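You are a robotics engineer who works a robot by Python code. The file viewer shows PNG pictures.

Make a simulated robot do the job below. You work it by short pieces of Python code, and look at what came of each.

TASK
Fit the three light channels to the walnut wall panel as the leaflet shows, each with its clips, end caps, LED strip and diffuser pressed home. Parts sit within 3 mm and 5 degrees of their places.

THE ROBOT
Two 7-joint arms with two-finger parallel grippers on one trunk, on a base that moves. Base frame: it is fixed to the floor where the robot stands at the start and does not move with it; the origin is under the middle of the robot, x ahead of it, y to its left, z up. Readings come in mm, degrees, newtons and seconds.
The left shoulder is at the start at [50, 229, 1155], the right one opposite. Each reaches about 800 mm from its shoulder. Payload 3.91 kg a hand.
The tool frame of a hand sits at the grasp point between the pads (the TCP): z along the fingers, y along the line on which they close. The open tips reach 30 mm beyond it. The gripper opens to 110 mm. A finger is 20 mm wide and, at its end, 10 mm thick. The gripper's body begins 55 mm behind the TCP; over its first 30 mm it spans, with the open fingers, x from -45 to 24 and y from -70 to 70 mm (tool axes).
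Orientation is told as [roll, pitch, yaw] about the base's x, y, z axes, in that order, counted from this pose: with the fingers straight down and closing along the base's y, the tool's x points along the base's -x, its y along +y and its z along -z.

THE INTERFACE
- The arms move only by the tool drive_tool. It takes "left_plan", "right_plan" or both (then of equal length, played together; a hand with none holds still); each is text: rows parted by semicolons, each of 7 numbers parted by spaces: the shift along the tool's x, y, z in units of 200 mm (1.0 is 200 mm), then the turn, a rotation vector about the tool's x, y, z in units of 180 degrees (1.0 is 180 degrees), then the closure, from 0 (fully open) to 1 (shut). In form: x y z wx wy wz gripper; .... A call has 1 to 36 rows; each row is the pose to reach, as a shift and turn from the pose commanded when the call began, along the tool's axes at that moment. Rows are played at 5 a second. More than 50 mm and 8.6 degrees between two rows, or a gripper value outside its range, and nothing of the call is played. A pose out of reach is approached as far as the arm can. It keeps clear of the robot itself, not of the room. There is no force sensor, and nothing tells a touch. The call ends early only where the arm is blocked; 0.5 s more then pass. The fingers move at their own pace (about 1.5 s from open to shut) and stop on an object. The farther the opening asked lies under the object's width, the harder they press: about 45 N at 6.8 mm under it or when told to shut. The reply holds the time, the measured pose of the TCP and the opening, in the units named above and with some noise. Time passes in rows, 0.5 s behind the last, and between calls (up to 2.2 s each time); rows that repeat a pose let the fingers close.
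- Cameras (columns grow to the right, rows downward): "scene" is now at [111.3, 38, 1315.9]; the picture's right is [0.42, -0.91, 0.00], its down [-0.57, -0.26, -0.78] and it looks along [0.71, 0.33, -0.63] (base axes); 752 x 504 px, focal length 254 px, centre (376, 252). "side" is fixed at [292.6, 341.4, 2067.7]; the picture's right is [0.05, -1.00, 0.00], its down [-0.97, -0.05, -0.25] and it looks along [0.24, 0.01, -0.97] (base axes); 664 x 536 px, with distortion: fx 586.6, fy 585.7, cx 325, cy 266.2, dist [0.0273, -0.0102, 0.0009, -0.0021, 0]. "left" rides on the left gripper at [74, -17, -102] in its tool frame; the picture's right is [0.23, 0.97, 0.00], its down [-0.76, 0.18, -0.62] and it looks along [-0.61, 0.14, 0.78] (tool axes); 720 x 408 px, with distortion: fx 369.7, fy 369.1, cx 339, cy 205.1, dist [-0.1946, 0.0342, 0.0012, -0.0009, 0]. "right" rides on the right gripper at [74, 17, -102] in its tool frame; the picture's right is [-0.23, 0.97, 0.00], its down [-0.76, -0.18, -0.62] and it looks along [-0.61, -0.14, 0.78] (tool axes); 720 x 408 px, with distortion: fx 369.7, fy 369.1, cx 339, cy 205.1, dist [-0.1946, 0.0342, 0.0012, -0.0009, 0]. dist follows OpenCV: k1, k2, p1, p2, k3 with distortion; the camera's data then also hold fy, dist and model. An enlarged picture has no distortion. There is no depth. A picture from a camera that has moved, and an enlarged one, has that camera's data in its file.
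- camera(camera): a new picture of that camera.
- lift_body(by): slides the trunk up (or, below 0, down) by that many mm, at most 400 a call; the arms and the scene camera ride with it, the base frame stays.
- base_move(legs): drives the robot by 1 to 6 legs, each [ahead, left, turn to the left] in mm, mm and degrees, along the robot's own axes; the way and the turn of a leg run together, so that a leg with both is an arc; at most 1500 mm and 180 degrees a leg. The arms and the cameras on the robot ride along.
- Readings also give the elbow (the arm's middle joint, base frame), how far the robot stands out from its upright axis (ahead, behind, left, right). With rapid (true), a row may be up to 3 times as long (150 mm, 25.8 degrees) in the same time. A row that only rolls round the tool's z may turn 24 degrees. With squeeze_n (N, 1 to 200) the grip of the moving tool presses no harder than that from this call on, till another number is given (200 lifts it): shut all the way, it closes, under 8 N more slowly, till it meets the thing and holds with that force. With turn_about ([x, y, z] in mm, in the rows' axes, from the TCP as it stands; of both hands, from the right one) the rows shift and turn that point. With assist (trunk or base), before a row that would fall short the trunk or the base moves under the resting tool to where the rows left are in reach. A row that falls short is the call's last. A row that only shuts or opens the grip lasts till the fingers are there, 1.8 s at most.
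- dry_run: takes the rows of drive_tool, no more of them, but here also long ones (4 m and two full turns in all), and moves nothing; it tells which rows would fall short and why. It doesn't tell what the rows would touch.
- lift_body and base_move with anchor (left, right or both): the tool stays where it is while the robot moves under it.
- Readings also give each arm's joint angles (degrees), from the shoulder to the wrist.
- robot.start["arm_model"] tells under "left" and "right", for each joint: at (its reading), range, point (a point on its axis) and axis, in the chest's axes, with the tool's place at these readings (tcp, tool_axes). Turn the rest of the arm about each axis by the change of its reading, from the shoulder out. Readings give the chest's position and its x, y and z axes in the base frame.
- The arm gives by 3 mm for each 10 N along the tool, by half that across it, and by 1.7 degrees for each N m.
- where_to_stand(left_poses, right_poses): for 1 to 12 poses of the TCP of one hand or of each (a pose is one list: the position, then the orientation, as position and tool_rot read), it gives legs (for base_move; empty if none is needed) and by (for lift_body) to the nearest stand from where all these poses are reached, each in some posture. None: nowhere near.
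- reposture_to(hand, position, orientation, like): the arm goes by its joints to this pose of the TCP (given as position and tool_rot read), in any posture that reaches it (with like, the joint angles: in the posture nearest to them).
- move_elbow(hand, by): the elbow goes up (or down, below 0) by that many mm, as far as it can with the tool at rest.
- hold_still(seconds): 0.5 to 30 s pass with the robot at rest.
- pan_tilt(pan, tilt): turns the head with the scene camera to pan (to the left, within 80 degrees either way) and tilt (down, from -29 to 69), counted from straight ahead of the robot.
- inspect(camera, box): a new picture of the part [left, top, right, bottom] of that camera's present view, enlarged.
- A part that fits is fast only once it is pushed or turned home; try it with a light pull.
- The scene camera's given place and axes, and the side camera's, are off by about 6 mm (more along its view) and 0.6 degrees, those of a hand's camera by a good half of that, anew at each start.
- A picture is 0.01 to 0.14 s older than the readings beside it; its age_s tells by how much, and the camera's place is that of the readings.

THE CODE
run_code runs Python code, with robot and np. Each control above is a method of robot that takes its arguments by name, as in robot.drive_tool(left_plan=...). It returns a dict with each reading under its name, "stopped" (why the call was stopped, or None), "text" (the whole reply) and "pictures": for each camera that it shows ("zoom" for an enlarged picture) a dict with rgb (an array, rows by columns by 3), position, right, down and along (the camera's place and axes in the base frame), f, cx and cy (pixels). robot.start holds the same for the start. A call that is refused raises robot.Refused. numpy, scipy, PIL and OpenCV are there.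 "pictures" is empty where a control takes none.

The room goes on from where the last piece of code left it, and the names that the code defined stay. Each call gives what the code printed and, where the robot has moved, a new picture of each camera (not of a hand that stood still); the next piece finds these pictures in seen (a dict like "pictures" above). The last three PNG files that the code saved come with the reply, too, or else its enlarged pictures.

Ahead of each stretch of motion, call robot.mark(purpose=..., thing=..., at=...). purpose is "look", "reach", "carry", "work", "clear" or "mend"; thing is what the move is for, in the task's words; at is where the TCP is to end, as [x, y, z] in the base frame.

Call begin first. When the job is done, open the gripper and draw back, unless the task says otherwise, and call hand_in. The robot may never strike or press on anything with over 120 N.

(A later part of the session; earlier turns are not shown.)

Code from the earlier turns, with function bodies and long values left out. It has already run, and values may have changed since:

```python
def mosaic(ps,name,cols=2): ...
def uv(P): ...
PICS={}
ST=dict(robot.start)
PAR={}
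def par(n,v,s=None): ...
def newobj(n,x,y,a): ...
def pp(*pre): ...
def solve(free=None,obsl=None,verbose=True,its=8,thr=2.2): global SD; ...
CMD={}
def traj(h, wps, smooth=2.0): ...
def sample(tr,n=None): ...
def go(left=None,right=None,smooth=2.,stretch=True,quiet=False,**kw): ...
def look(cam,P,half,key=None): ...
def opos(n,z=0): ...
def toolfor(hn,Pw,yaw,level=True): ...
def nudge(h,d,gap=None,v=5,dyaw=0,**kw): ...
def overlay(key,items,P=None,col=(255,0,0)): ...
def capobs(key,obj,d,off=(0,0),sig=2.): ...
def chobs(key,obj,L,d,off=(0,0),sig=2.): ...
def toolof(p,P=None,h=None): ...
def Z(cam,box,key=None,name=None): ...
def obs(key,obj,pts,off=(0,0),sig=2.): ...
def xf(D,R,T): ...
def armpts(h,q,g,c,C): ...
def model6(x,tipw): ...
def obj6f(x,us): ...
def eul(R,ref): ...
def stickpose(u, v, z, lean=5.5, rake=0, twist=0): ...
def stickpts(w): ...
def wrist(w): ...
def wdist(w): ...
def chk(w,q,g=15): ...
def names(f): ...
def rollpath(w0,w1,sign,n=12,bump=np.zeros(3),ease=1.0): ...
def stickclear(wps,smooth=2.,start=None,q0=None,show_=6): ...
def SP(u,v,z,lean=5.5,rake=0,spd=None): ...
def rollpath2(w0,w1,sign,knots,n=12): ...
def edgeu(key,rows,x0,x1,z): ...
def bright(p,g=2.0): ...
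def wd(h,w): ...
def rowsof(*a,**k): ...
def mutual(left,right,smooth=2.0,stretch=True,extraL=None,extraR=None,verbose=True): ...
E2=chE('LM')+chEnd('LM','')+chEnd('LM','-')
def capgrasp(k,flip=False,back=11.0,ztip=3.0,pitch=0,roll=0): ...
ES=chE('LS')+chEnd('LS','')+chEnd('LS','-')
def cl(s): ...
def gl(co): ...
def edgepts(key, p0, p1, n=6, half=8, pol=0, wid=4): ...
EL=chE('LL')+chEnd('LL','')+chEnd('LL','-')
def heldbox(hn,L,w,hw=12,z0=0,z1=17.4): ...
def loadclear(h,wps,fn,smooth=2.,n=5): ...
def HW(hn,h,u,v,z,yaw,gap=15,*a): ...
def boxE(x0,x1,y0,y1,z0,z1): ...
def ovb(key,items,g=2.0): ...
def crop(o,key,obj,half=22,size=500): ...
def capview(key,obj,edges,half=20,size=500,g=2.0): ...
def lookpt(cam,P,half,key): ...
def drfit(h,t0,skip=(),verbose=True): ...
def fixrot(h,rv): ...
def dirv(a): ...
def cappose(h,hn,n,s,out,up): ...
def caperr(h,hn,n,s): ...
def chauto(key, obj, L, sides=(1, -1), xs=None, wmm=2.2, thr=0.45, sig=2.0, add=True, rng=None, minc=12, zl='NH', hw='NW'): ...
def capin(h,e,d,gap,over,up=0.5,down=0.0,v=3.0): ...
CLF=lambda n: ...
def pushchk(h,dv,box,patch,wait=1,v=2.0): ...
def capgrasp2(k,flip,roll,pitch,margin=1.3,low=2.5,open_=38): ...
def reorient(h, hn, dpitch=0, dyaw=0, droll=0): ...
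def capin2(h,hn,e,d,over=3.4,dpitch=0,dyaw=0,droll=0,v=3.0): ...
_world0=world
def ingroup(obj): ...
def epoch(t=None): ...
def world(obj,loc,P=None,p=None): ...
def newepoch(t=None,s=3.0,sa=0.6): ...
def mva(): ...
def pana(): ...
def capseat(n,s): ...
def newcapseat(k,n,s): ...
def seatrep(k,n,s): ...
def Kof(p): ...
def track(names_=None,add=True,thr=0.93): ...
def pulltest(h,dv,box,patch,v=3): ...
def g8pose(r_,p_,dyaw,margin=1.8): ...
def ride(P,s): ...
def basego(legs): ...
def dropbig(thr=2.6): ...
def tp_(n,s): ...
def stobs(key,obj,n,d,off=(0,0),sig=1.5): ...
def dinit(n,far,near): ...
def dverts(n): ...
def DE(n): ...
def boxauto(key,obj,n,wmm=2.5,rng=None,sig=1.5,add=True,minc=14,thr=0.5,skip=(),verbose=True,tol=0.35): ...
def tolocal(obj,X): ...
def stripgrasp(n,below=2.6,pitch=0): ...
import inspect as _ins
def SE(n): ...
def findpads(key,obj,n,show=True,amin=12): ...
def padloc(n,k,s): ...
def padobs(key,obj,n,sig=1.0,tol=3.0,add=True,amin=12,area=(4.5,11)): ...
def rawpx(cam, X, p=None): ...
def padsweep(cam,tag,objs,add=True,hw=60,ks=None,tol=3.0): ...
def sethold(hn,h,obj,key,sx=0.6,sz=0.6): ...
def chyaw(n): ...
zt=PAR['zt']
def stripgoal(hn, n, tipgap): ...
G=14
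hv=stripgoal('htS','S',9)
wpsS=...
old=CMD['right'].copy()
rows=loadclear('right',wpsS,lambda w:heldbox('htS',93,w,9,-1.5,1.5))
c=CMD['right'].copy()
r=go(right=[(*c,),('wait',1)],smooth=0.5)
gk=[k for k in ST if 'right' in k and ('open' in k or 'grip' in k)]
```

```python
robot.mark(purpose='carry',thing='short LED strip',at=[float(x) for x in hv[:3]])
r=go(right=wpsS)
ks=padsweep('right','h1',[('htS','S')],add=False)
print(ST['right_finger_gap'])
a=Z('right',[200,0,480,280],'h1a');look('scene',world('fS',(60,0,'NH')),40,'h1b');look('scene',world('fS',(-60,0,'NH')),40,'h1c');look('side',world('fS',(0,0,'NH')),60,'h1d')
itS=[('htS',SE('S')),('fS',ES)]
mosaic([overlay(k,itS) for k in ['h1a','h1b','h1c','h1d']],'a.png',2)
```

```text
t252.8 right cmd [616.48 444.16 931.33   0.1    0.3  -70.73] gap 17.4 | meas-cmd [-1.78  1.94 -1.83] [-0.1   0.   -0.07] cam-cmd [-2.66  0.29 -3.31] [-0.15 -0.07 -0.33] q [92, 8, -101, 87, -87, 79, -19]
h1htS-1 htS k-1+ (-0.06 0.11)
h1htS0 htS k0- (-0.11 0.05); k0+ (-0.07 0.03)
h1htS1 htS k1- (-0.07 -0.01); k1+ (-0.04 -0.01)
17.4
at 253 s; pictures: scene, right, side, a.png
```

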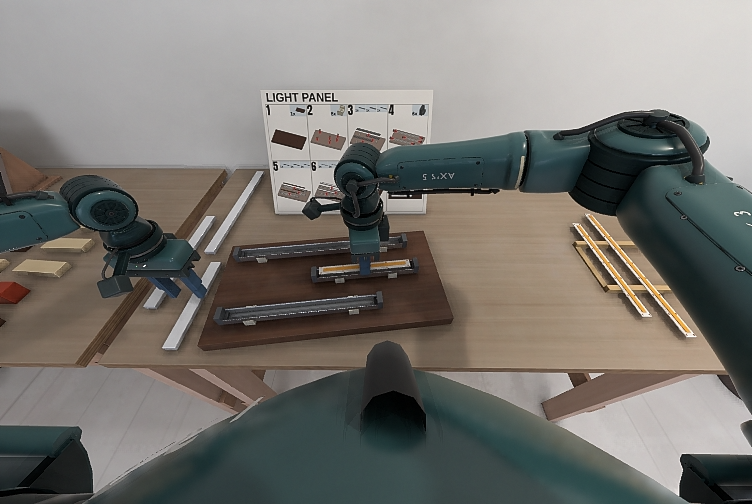

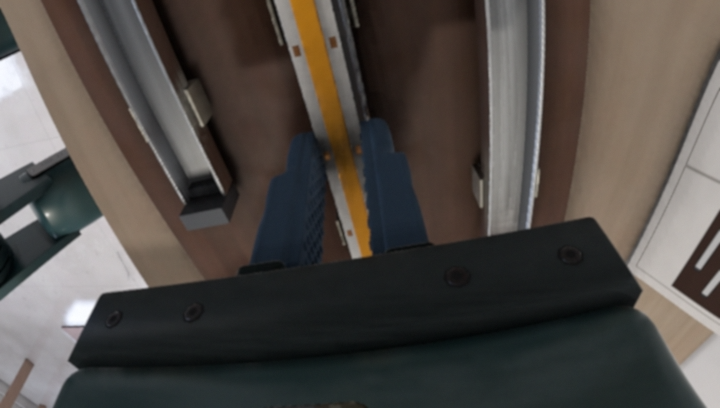

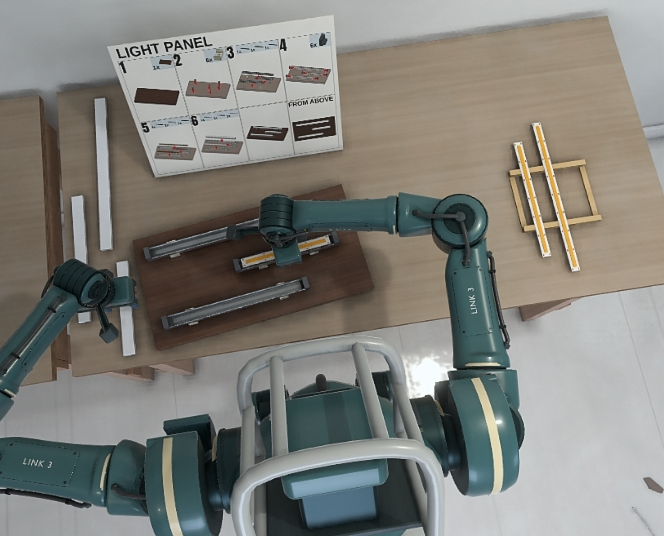

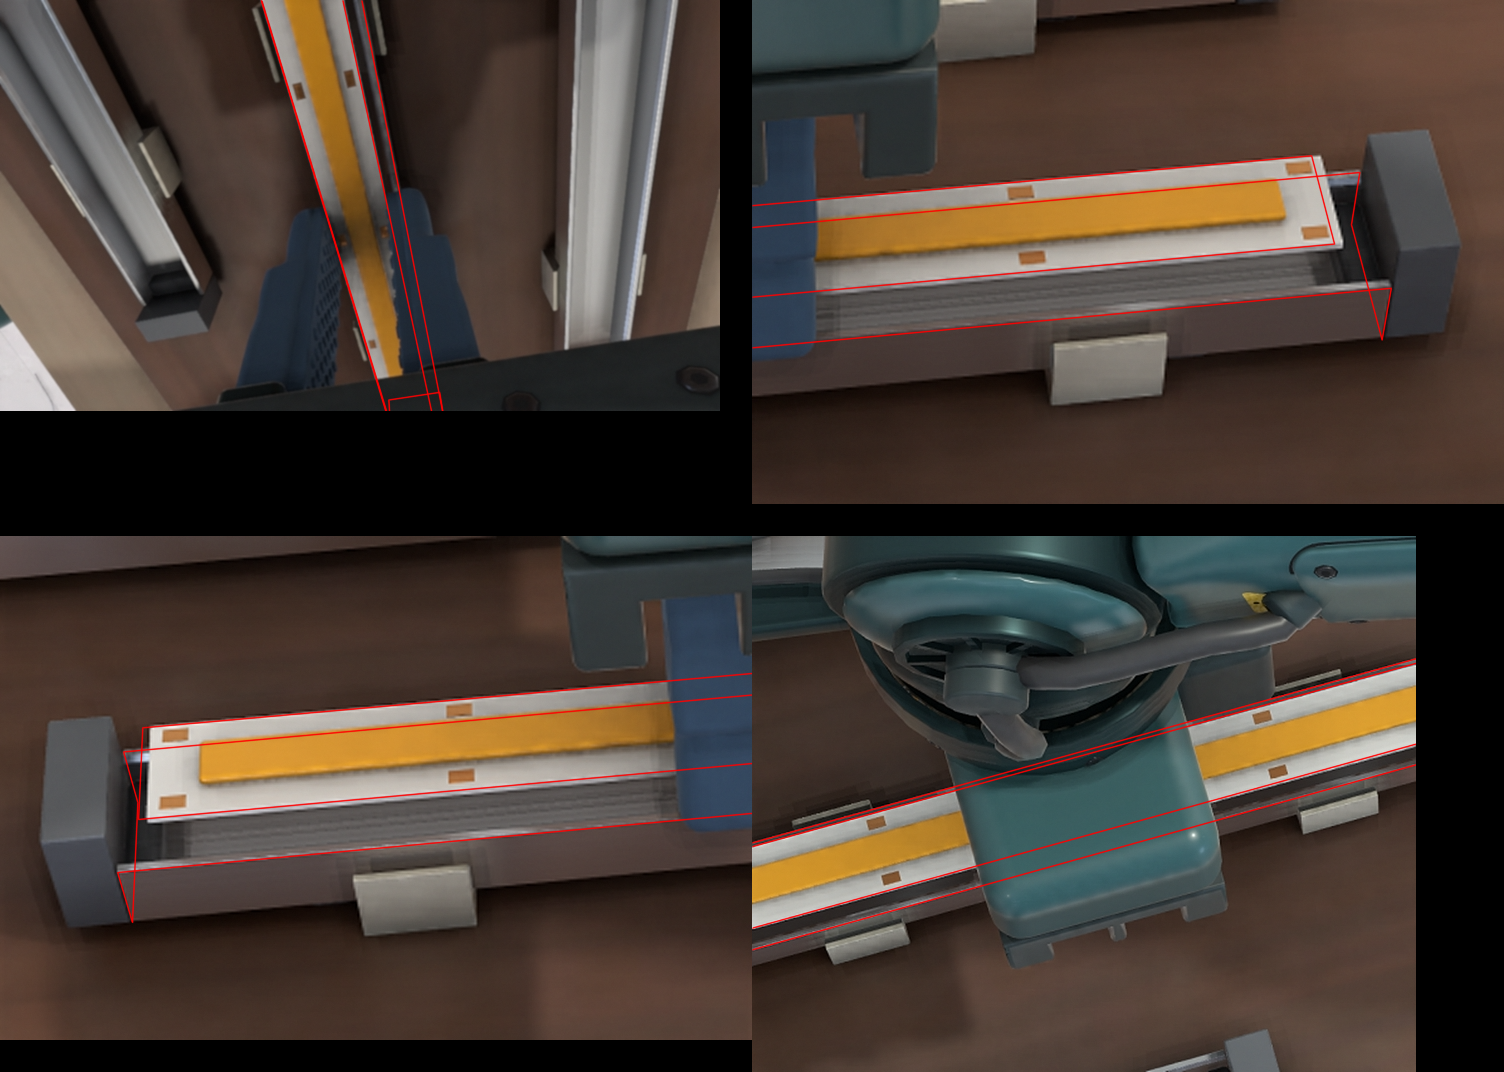

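```python
ks=padsweep('right','h1',[('htS','S')])
look('side',world('fS',(65,0,'NH')),42,'h1e');look('side',world('fS',(-65,0,'NH')),42,'h1f')
for k in ['h1b','h1c','h1e','h1f']: padobs(k,'htS','S',sig=1.2)
Z('right',[250,0,400,85],'h1g');Z('right',[470,0,590,230],'h1h');Z('right',[70,0,260,235],'h1i')
itA=[('htS',SE('S')),('fS',ES),('fM',E2),('fL',EL)]
mosaic([overlay(k,itA) for k in ['h1e','h1f','h1g','h1h','h1i']],'a.png',2)
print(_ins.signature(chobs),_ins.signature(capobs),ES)
```

```text
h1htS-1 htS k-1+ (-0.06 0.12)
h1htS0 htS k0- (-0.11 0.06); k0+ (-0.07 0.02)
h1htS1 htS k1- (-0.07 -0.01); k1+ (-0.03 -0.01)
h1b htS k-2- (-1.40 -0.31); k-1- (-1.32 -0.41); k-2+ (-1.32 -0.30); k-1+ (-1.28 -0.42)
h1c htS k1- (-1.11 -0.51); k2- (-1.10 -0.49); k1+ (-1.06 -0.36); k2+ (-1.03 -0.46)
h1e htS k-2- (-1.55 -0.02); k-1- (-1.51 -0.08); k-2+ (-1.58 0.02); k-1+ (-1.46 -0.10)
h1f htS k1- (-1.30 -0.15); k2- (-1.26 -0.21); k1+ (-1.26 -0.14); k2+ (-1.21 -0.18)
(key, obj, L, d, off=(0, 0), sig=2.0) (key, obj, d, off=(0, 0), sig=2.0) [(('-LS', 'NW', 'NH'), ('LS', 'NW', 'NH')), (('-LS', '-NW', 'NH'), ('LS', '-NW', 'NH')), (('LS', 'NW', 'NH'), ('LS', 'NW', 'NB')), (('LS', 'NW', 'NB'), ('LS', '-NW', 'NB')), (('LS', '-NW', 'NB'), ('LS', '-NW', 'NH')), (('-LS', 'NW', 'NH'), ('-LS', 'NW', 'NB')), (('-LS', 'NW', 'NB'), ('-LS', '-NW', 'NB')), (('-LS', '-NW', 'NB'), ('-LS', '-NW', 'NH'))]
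at 253 s; pictures: a.png
```

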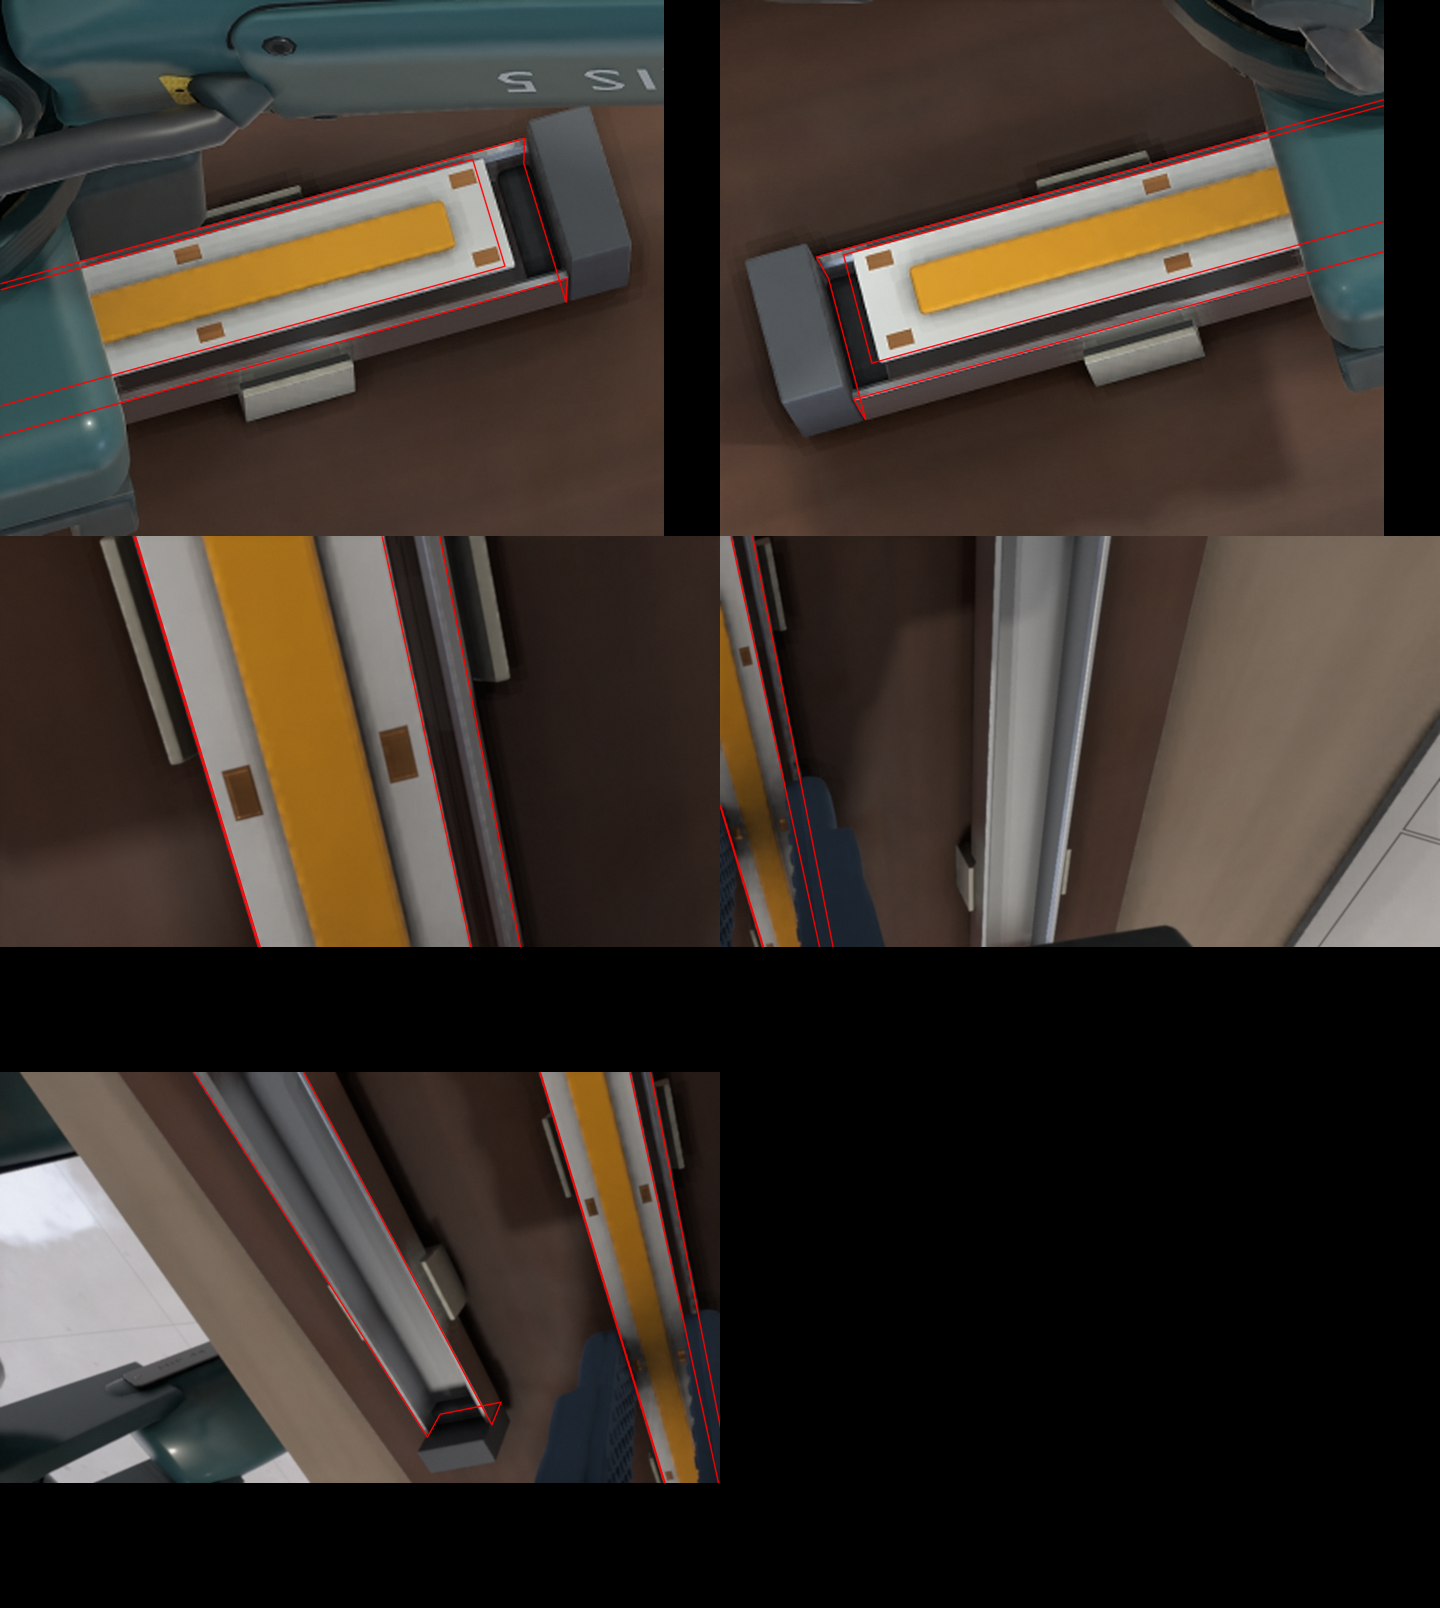

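```python
chauto('h1g','fS','LS',sides=(1,),wmm=1.5);chauto('h1h','fL','LL',wmm=1.8);chauto('h1i','fM','LM',wmm=1.8)
chauto('h1b','fS','LS',sides=(-1,),wmm=1.2,rng=lambda x,y:x>90);chauto('h1c','fS','LS',sides=(-1,),wmm=1.2,rng=lambda x,y:x<650)
chauto('h1e','fS','LS',sides=(-1,),wmm=1.2,rng=lambda x,y:x>140);chauto('h1f','fS','LS',sides=(-1,),wmm=1.2,rng=lambda x,y:x<560)
chobs('h1b','fS','LS',{'+-H':(638,287.5)}) if False else None
obs('h1b','fS',[(('LS','-NW','NH'),(638,288))],(0,0),1.5);obs('h1c','fS',[(('-LS','-NW','NH'),(118.5,872-536))],(0,0),1.5)
solve(verbose=False)
def striperr(hn,n,key):
    p=PICS[key];O=world('f'+n,(0,0,'NH'));ex=world('f'+n,(1,0,'NH'))-O;ey=world('f'+n,(0,1,'NH'))-O;L=PAR['TL'+n];out=[]
    for x in (L,0,-L):
        d=world(hn,(x,0,0),None,p)-O;out.append((d@ex+x,d@ey,d[2]))
    out=np.array(out);T=toolof(p)[0]
    print('left end/centre/right end: axial',np.round(out[:,0],2),'lateral',np.round(out[:,1],2),'top above wall',np.round(out[:,2],2),'tips above wall %.2f'%(T[2]-30-O[2]))
    return out,ex,ey
out,ex,ey=striperr('htS','S','h1g');pp('htS');print(toolof(PICS['h1g'])[0]-CMD['right'][:3])
```

```text
h1g fS 1 n 5 / 5 dev mm [-0.27 -0.27 -0.25 -0.26]
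h1h fL 1 n 16 / 19 dev mm [-0.06 -0.05  0.04  0.04]
h1h fL -1 n 19 / 19 dev mm [-0.08 -0.28 -0.34 -0.47]
h1i fM 1 n 16 / 16 dev mm [-0.03 -0.05 -0.15 -0.15]
h1i fM -1 n 14 / 17 dev mm [-0.21 -0.17  0.   -0.03]
h1b fS -1 n 13 / 14 dev mm [0.55 0.46 0.46 0.57]
h1c fS -1 n 14 / 14 dev mm [0.06 0.07 0.37 0.18]
h1e fS -1 n 11 / 11 dev mm [ 0.1  -0.23  0.1   0.1 ]
h1f fS -1 n 11 / 11 dev mm [-0.15 -0.15 -0.31 -0.06]
left end/centre/right end: axial [-1.14 -1.14 -1.14] lateral [-1.07 -1.27 -1.47] top above wall [10.86 10.74 10.61] tips above wall 7.56
htS.x=0.69(0.20); htS.y=-0.04(0.12); htS.z=-26.82(0.31); htS.a=179.91(0.07); htS.r=0.04(0.47); htS.p=-0.18(0.15)
[-1.46  0.8  -1.56]
at 253 s; pictures: none, as the robot has not moved
```

```python
def stripfix(out,ex,ey,dz,n):
    d=-out[1,0]*ex-out[1,1]*ey;d[2]=dz;dy=-np.degrees((out[2,1]-out[0,1])/(2*PAR['TL'+n]));return d,dy
d,dy=stripfix(out,ex,ey,-6.9,'S');print(d,dy)
r=nudge('right',d,v=4,dyaw=dy)
def stripmeas(tag,hn,n,side=True):
    ks=padsweep('right',tag,[(hn,n)]);L=PAR['L'+n];keys=[]
    for cam,hf in (('scene',40),('side',42)):
        for s,t_ in ((1,'r'),(-1,'l')):
            k=f'{tag}{cam}{t_}';look(cam,world('f'+n,(s*(L-38),0,'NH')),hf,k);keys.append(k);padobs(k,hn,n,sig=1.2)
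            chauto(k,'f'+n,'L'+n,sides=(-1,),wmm=1.2,xs=s*np.arange(max(25,L-75),L-3,6.))
    return ks,keys
ks,keys=stripmeas('h2','htS','S')
Z('right',[250,0,400,85],'h2g');Z('right',[470,0,590,230],'h2h');Z('right',[70,0,260,235],'h2i')
chauto('h2g','fS','LS',sides=(1,),wmm=1.5);chauto('h2h','fL','LL',wmm=1.8);chauto('h2i','fM','LM',wmm=1.8)
solve(verbose=False);out,ex,ey=striperr('htS','S','h2g')
mosaic([PICS[k] for k in keys+['h2g']],'a.png',2)
```

```text
[ 1.57 -0.66 -6.9 ] 0.12323742594326276
t253.7 right cmd [618.05 443.5  924.43   0.1    0.3  -70.61] gap 17.4 | meas-cmd [-1.35  1.6  -1.43] [ 0.   -0.1   0.21] cam-cmd [-4.07  0.83 -1.69] [-0.01 -0.04 -0.03] q [92, 8, -101, 87, -88, 79, -19]
h2htS-1 htS k-1+ (-0.09 0.04)
h2htS0 htS k0- (-0.04 0.03); k0+ (-0.04 0.01)
h2htS1 htS k1- (-0.03 0.04); k1+ (-0.03 0.03)
h2scener htS k-2- (-1.09 -0.50); k-1- (-0.93 -0.57); k-2+ (-1.06 -0.51); k-1+ (-0.90 -0.55)
h2scener fS -1 n 12 / 12 dev mm [0.45 0.36 0.56 0.37]
h2scenel htS k1- (-0.69 -0.43); k2- (-0.72 -0.53); k1+ (-0.69 -0.44); k2+ (-0.61 -0.47)
h2scenel fS -1 n 12 / 12 dev mm [0.27 0.07 0.07 0.06]
h2sider htS k-2- (-0.99 0.14); k-1- (-0.93 0.13); k-2+ (-0.98 0.17); k-1+ (-0.95 0.13)
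h2sider fS -1 n 11 / 11 dev mm [-0.06 -0.14 -0.06 -0.06]
h2sidel htS k1- (-0.84 0.11); k2- (-0.86 0.07); k1+ (-0.79 0.09); k2+ (-0.84 0.11)
h2sidel fS -1 n 12 / 12 dev mm [-0.14 -0.31 -0.15 -0.15]
h2g fS 1 n 5 / 5 dev mm [-0.72 -0.69 -0.73 -0.75]
h2h fL 1 n 16 / 19 dev mm [-0.13 -0.23 -0.15 -0.33]
h2h fL -1 n 19 / 19 dev mm [0.05 0.04 0.19 0.14]
h2i fM 1 n 16 / 16 dev mm [-0.96 -1.1  -1.16 -1.26]
h2i fM -1 n 14 / 17 dev mm [1.1  1.19 1.35 1.26]
left end/centre/right end: axial [0.11 0.11 0.11] lateral [-0.54 -0.19  0.15] top above wall [5.09 5.   4.9 ] tips above wall 1.79
at 254 s; pictures: scene, right, side, a.png
```

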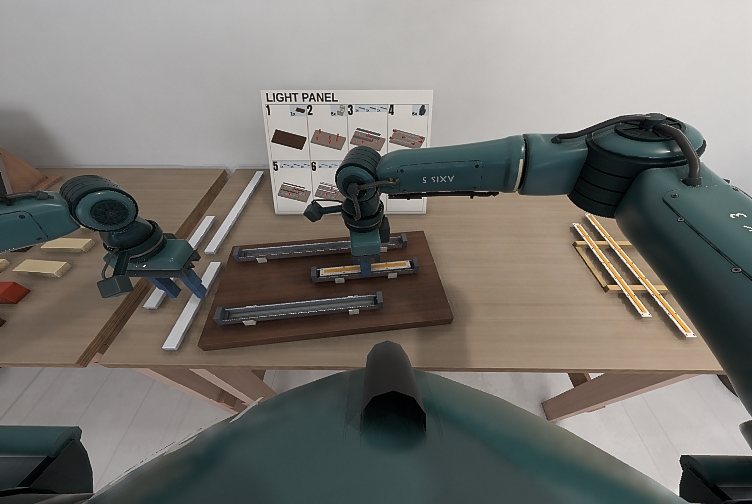

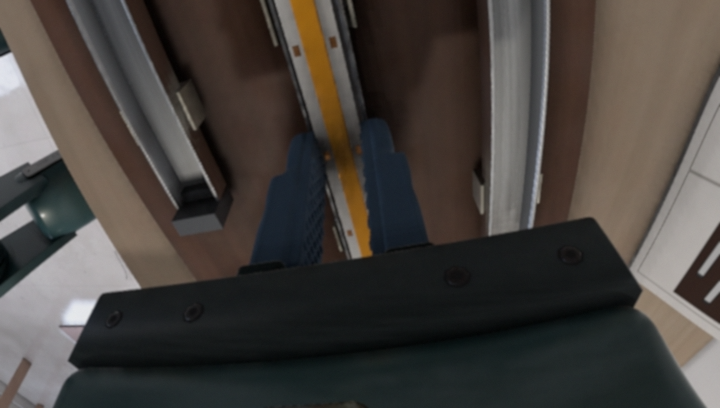

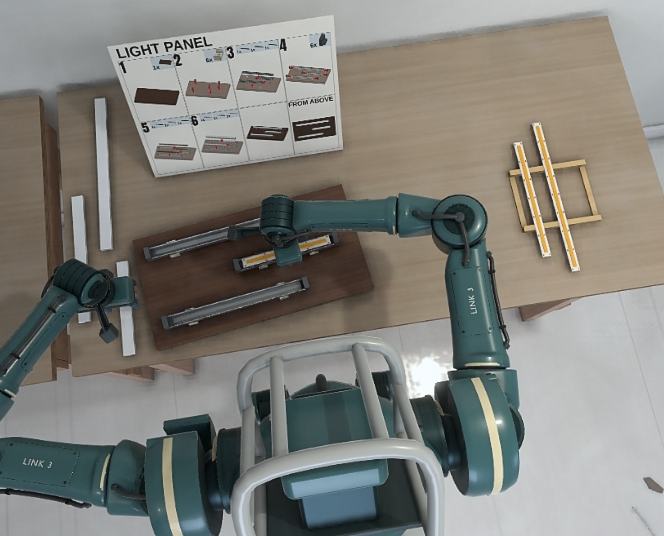

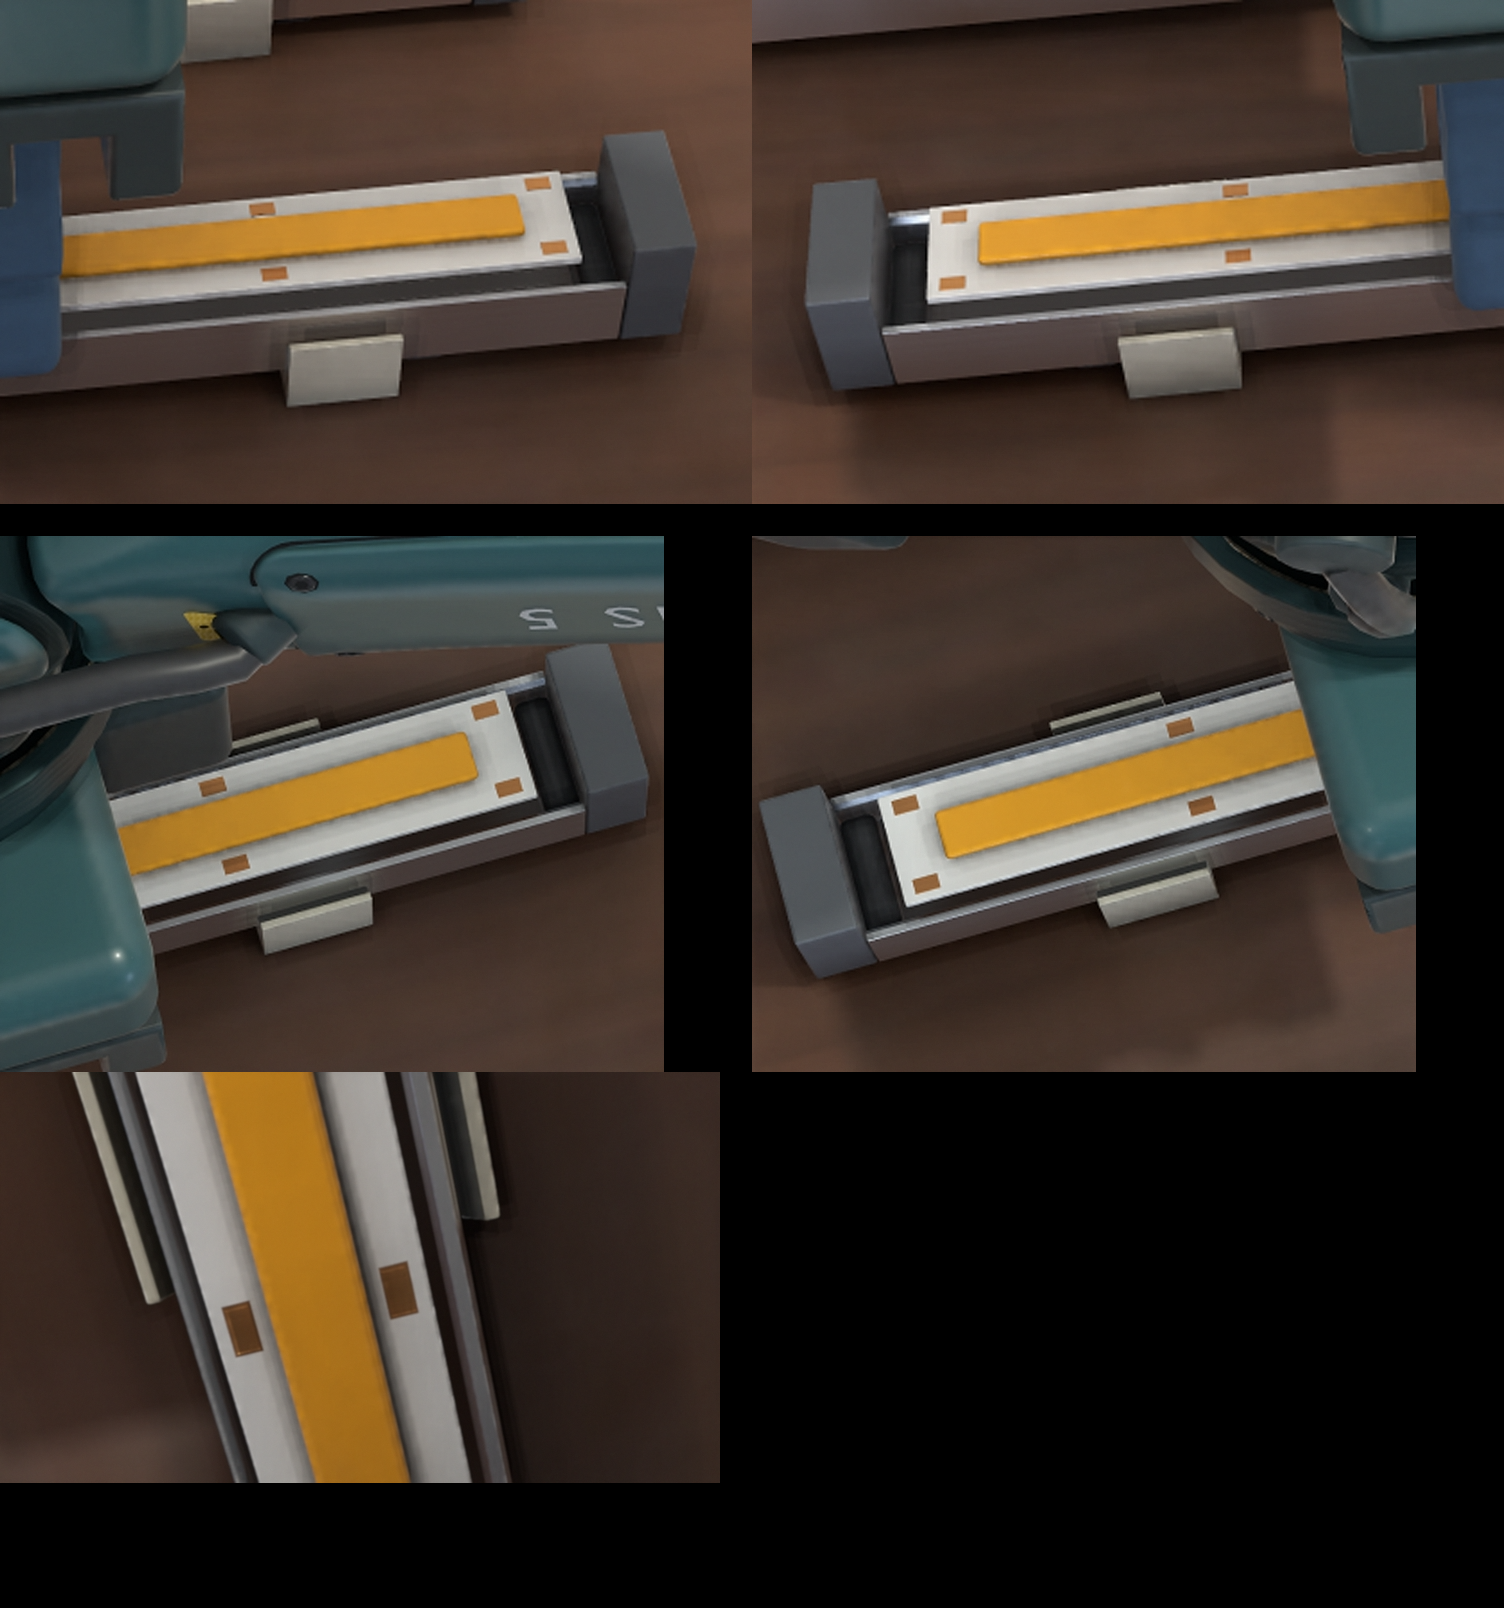

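```python
d,dy=stripfix(out,ex,ey,-1.4,'S');c=CMD['right'].copy();c[:3]+=d;c[5]+=dy*0.9
r=go(right=[(*c,3),('wait',1),(*c[:6],25)],smooth=0.5)
def seatlook(tag,n):
    L=PAR['L'+n];keys=[]
    for cam,hf in (('scene',40),('side',42)):
        for s,t_ in ((1,'r'),(-1,'l')):
            k=f'{tag}{cam}{t_}';look(cam,world('f'+n,(s*(L-38),0,'NH')),hf,k);keys.append(k)
    return keys
keys=seatlook('h3','S');Z('right',[250,0,400,85],'h3g');Z('right',[270,90,420,260],'h3h')
mosaic([PICS[k] for k in keys+['h3g','h3h']],'a.png',2)
```

```text
t254.3 right cmd [618.19 443.67 923.03   0.1    0.3  -70.8 ] gap 24.7 | meas-cmd [-0.79  1.43  0.07] [ 0.  -0.2  0.1] cam-cmd [-2.84 -0.04 -0.83] [ 0.1  -0.12 -0.12] q [92, 8, -102, 87, -88, 79, -19]
at 254 s; pictures: scene, right, side, a.png
```

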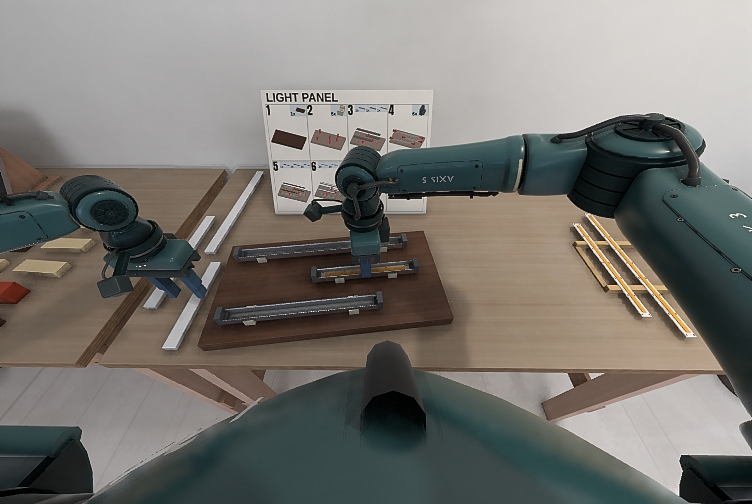

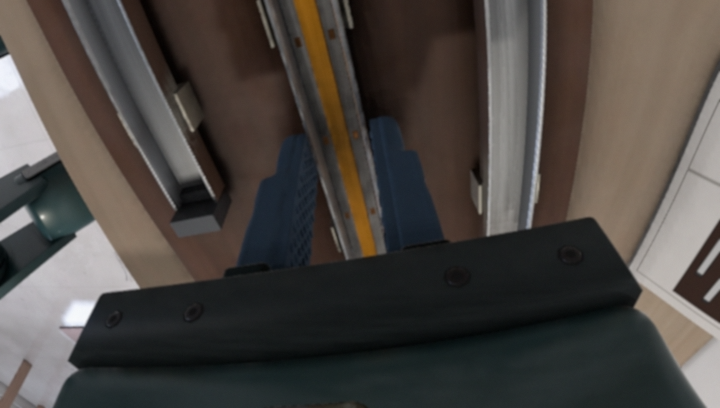

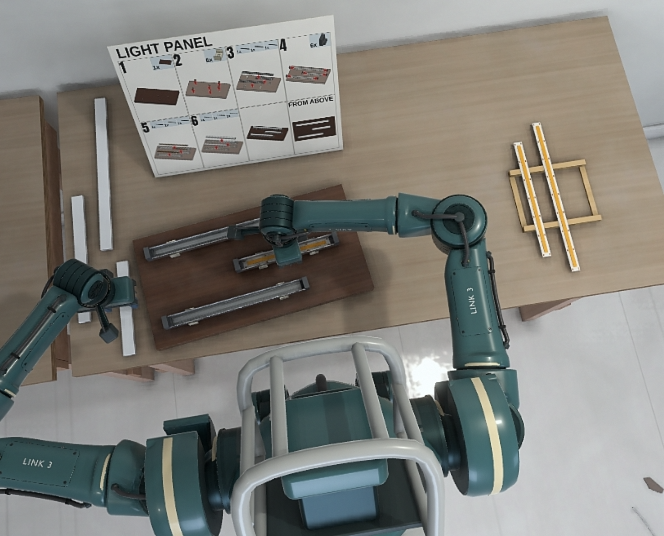

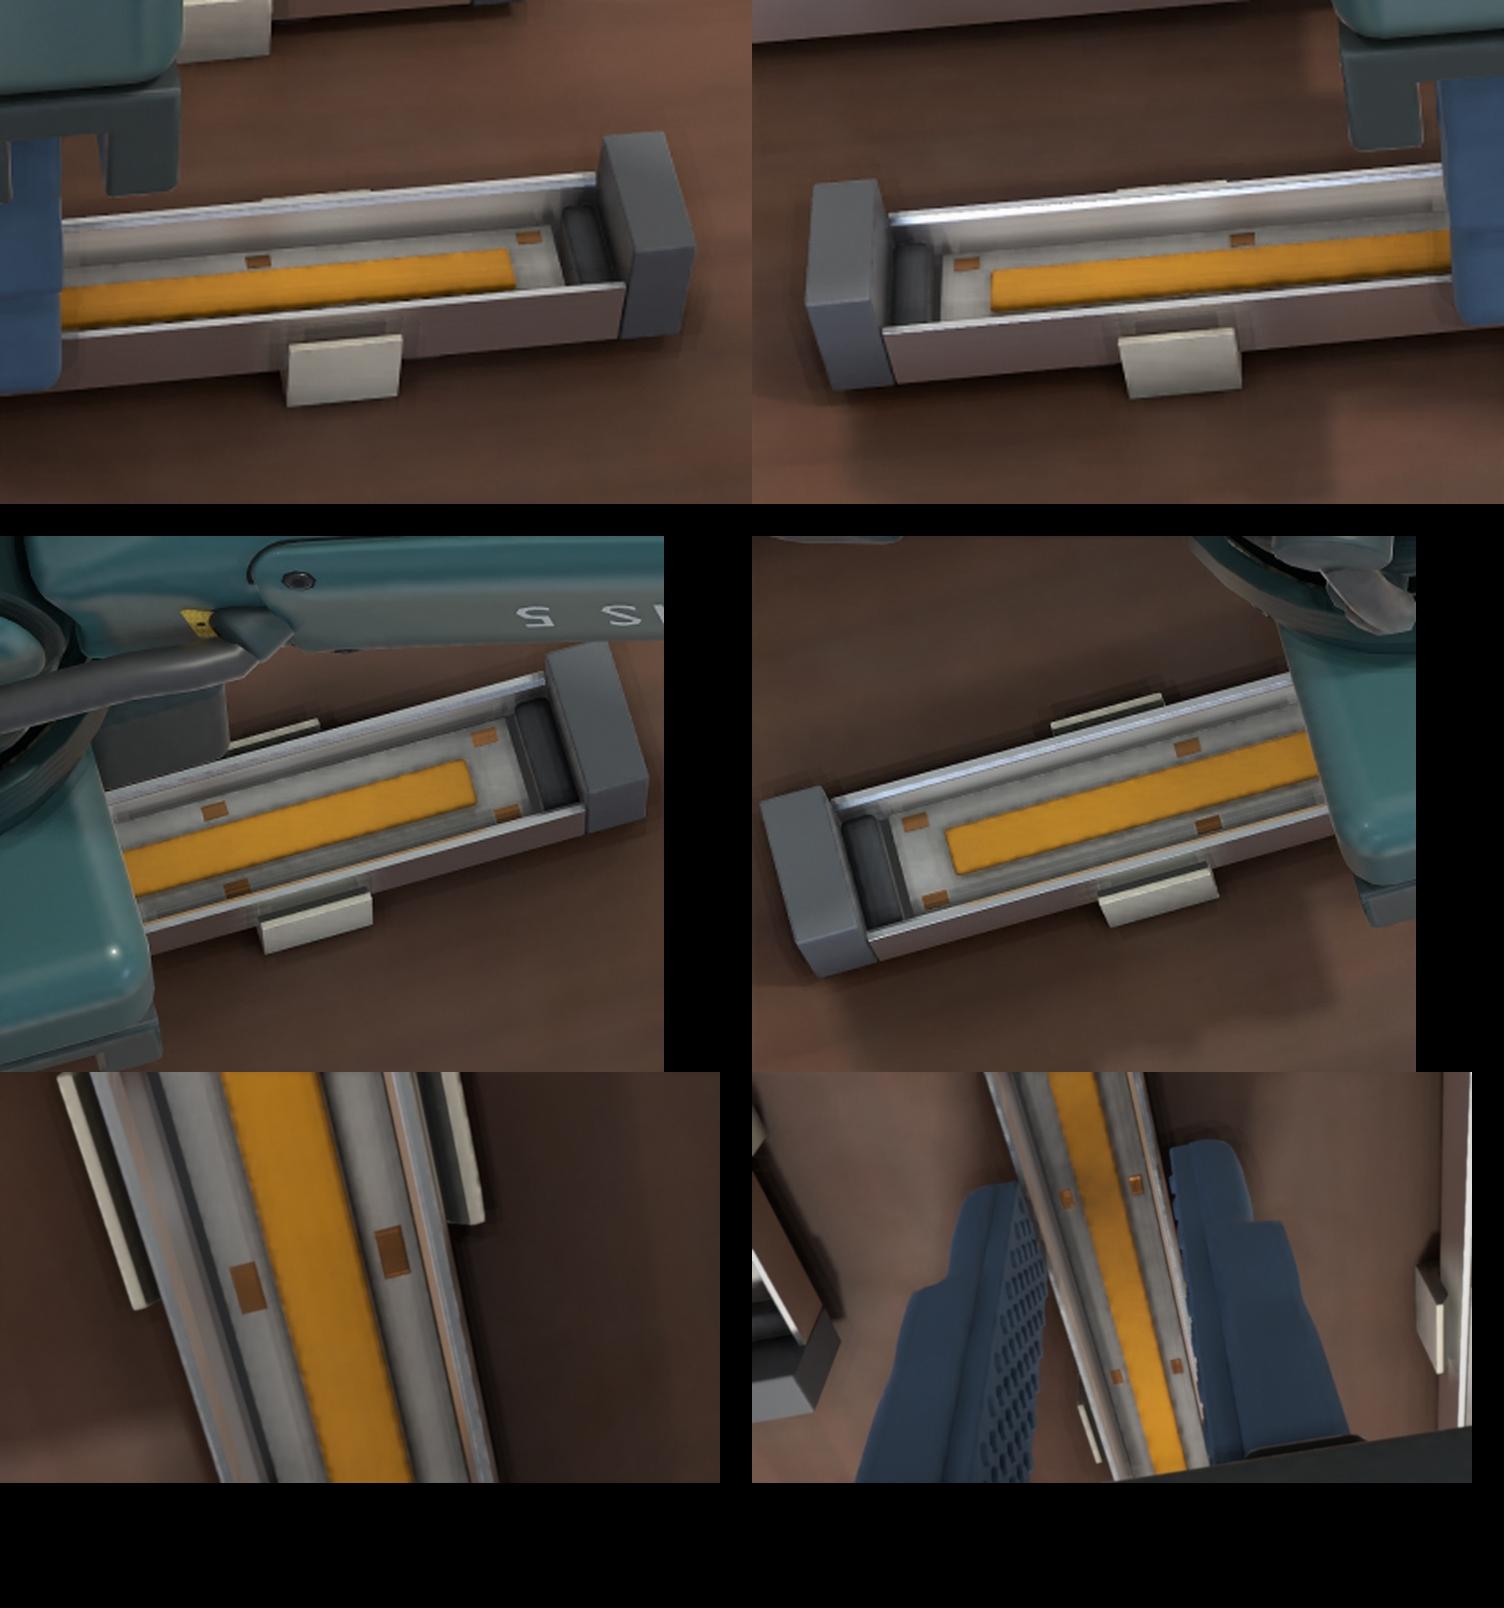

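```python
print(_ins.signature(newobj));
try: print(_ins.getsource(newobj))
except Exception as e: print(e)
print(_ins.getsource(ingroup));pp('fS');print([k for k in PAR if k.startswith('eS')or k.startswith('fS')]);
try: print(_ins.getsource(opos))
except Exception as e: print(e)
print(_world0('fS',(0,0,0)),_world0('tS',(0,0,0)),PAR['zt'])
```

```text
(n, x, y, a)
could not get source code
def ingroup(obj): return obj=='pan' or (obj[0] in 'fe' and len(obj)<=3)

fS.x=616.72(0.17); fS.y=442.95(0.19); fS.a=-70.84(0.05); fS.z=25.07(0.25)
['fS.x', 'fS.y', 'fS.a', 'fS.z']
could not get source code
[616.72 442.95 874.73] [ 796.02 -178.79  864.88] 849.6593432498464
at 254 s; pictures: none, as the robot has not moved
```

```python
def inchannel(obj,n,z=7.2):
    newobj(obj,PAR['f'+n+'.x'],PAR['f'+n+'.y'],PAR['f'+n+'.a']);par(obj+'.z',PAR['f'+n+'.z']+z,5)
def seaterr(obj,n):
    O=world('f'+n,(0,0,0));ex=world('f'+n,(1,0,0))-O;ey=world('f'+n,(0,1,0))-O;L=PAR['TL'+n]
    o=np.array([((world(obj,(x,0,0))-O)@ex-x,(world(obj,(x,0,0))-O)@ey,(world(obj,(x,0,0))-O)[2]) for x in (-L,0,L)]);print(obj,'axial',np.round(o[1,0],2),'lateral',np.round(o[:,1],2),'top z over channel origin',np.round(o[1,2],2))
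inchannel('fsS','S')
for k in keys: 
    o=[q for q in padobs(k,'fsS','S',add=False,area=(6.3,11))]
    if o: obs(k,'fsS',o,(0,0),1.2)
    chauto(k,'fS','LS',sides=(-1,),wmm=1.2,xs=(1 if k[-1]=='r' else -1)*np.arange(25,97,6.))
ks=padsweep('right','h3',[('fsS','S')])
Z('right',[470,0,590,230],'h3i');Z('right',[70,0,260,235],'h3j')
chauto('h3g','fS','LS',wmm=1.5);chauto('h3i','fL','LL',wmm=1.8);chauto('h3j','fM','LM',wmm=1.8)
solve(verbose=False);seaterr('fsS','S');T=toolof(PICS['h3g'])[0];O=world('fS',(0,0,'NH'));print((T-O)@ex,(T-O)@ey,T[2]-30-O[2],T-CMD['right'][:3])
```

```text
h3scener fsS k2+ (0.30 1.57); k1+ (0.16 1.70)
h3scener fS -1 n 12 / 12 dev mm [0.45 0.46 0.56 0.37]
h3scenel fsS k-1+ (-0.19 1.99)
h3scenel fS -1 n 12 / 12 dev mm [0.27 0.17 0.17 0.06]
h3sider fsS k2+ (0.26 0.47); k1+ (0.15 0.60); k2- (0.20 0.39); k1- (0.11 0.49)
h3sider fS -1 n 11 / 11 dev mm [-0.06 -0.14 -0.06 -0.06]
h3sidel fsS k-1+ (0.07 0.93); k-2+ (-0.01 1.13); k-1- (0.08 0.84); k-2- (-0.07 1.00)
h3sidel fS -1 n 12 / 12 dev mm [-0.06 -0.22 -0.14 -0.15]
h3fsS-1 fsS k-1+ (-0.16 0.22); k-1- (-0.21 0.11)
h3fsS0 fsS k0+ (0.18 0.03); k0- (0.14 -0.07)
h3fsS1 fsS k1+ (0.56 -0.11); k1- (0.52 -0.26)
h3g fS 1 n 5 / 5 dev mm [-0.4  -0.37 -0.39 -0.36]
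h3g fS -1 n 5 / 5 dev mm [-0.17 -0.17 -0.18 -0.19]
h3i fL 1 n 16 / 19 dev mm [0.28 0.25 0.25 0.32]
h3i fL -1 n 19 / 19 dev mm [-0.36 -0.46 -0.38 -0.35]
h3j fM 1 n 16 / 16 dev mm [-0.47 -0.54 -0.52 -0.55]
h3j fM -1 n 14 / 17 dev mm [0.48 0.49 0.66 0.51]
fsS axial 0.02 lateral [ 0.5   0.15 -0.19] top z over channel origin 8.77
-0.5828194578287587 0.9983602379890971 1.354565126472039 [-0.66  1.    0.51]
at 254 s; pictures: 1143_zoom.png, 1144_zoom.png, 1145_zoom.png
```

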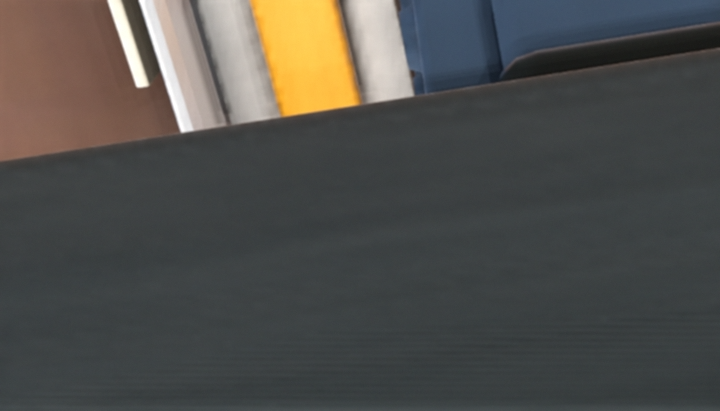

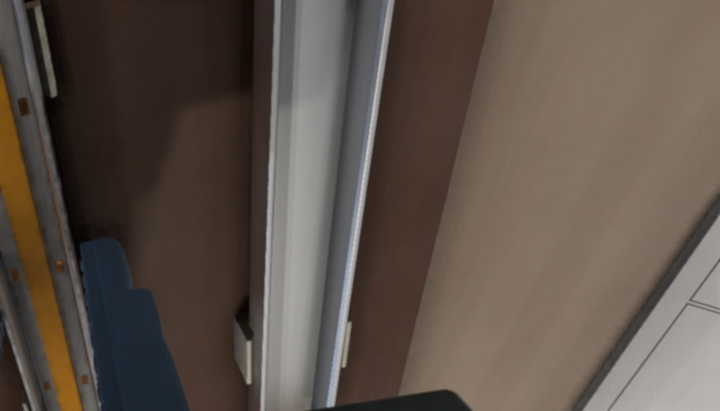

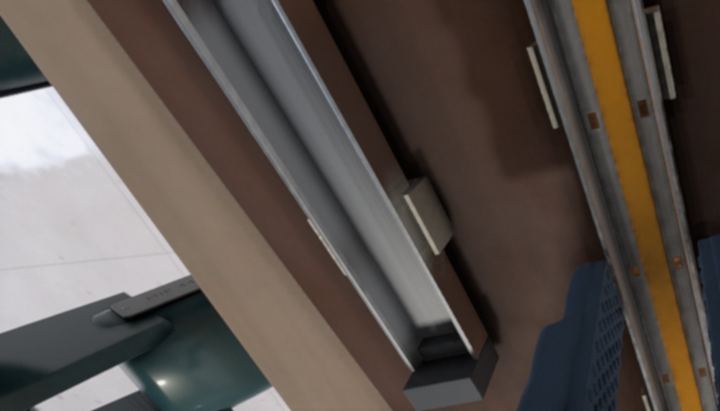

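```python
def strippress(n,key,over=11.0,off=-17.0):
    T=toolof(PICS[key])[0];O=world('f'+n,(0,0,'NH'));ex=world('f'+n,(1,0,'NH'))-O;ey=world('f'+n,(0,1,'NH'))-O
    c=CMD['right'].copy();tip=T[2]-30-O[2];P=c[:3]-((T-O)@ex)*ex+(off-(T-O)@ey)*ey
    z=lambda t:c[2]+t-tip
    mid=c[:3]+0.25*(P-c[:3])
    return [(mid[0],mid[1],z(3.5),*c[3:7],6),(P[0],P[1],z(3.5),*c[3:7],8),(P[0],P[1],z(-5),*c[3:7],5),(P[0],P[1],z(-8.6-over),*c[3:7],3.7),('wait',1)]
w=strippress('S','h3g');print(np.round(sample(traj('right',w,0.5)),1))
robot.mark(purpose='work',thing='short LED strip',at=[float(w[-2][0]),float(w[-2][1]),float(w[-2][2]+11)])
r=go(right=w,smooth=0.5)
k4=seatlook('h4','S');Z('right',[290,0,440,85],'h4g');Z('right',[270,90,420,260],'h4h')
mosaic([PICS[k] for k in k4+['h4g','h4h']],'a.png',2)
```

```text
[[614.5 442.3 924.8   0.1   0.3 -70.8  25. ]
 [607.6 439.6 925.2   0.1   0.3 -70.8  25. ]
 [601.5 437.2 924.4   0.1   0.3 -70.8  25. ]
 [601.4 437.2 919.7   0.1   0.3 -70.8  25. ]
 [601.4 437.2 915.3   0.1   0.3 -70.8  25. ]
 [601.4 437.2 911.8   0.1   0.3 -70.8  25. ]
 [601.4 437.2 908.2   0.1   0.3 -70.8  25. ]
 [601.4 437.2 904.6   0.1   0.3 -70.8  25. ]
 [601.4 437.2 902.1   0.1   0.3 -70.8  25. ]
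 [601.4 437.2 902.1   0.1   0.3 -70.8  25. ]]
t256.4 right cmd [601.4  437.18 902.08   0.1    0.3  -70.8 ] gap 24.5 | meas-cmd [-2.3   1.22 11.52] [ 0.8 -0.1  0. ] cam-cmd [-4.82  0.85 11.69] [ 0.73  0.01 -0.09] q [91, 9, -103, 91, -90, 77, -15]
at 256 s; pictures: scene, right, side, a.png
```

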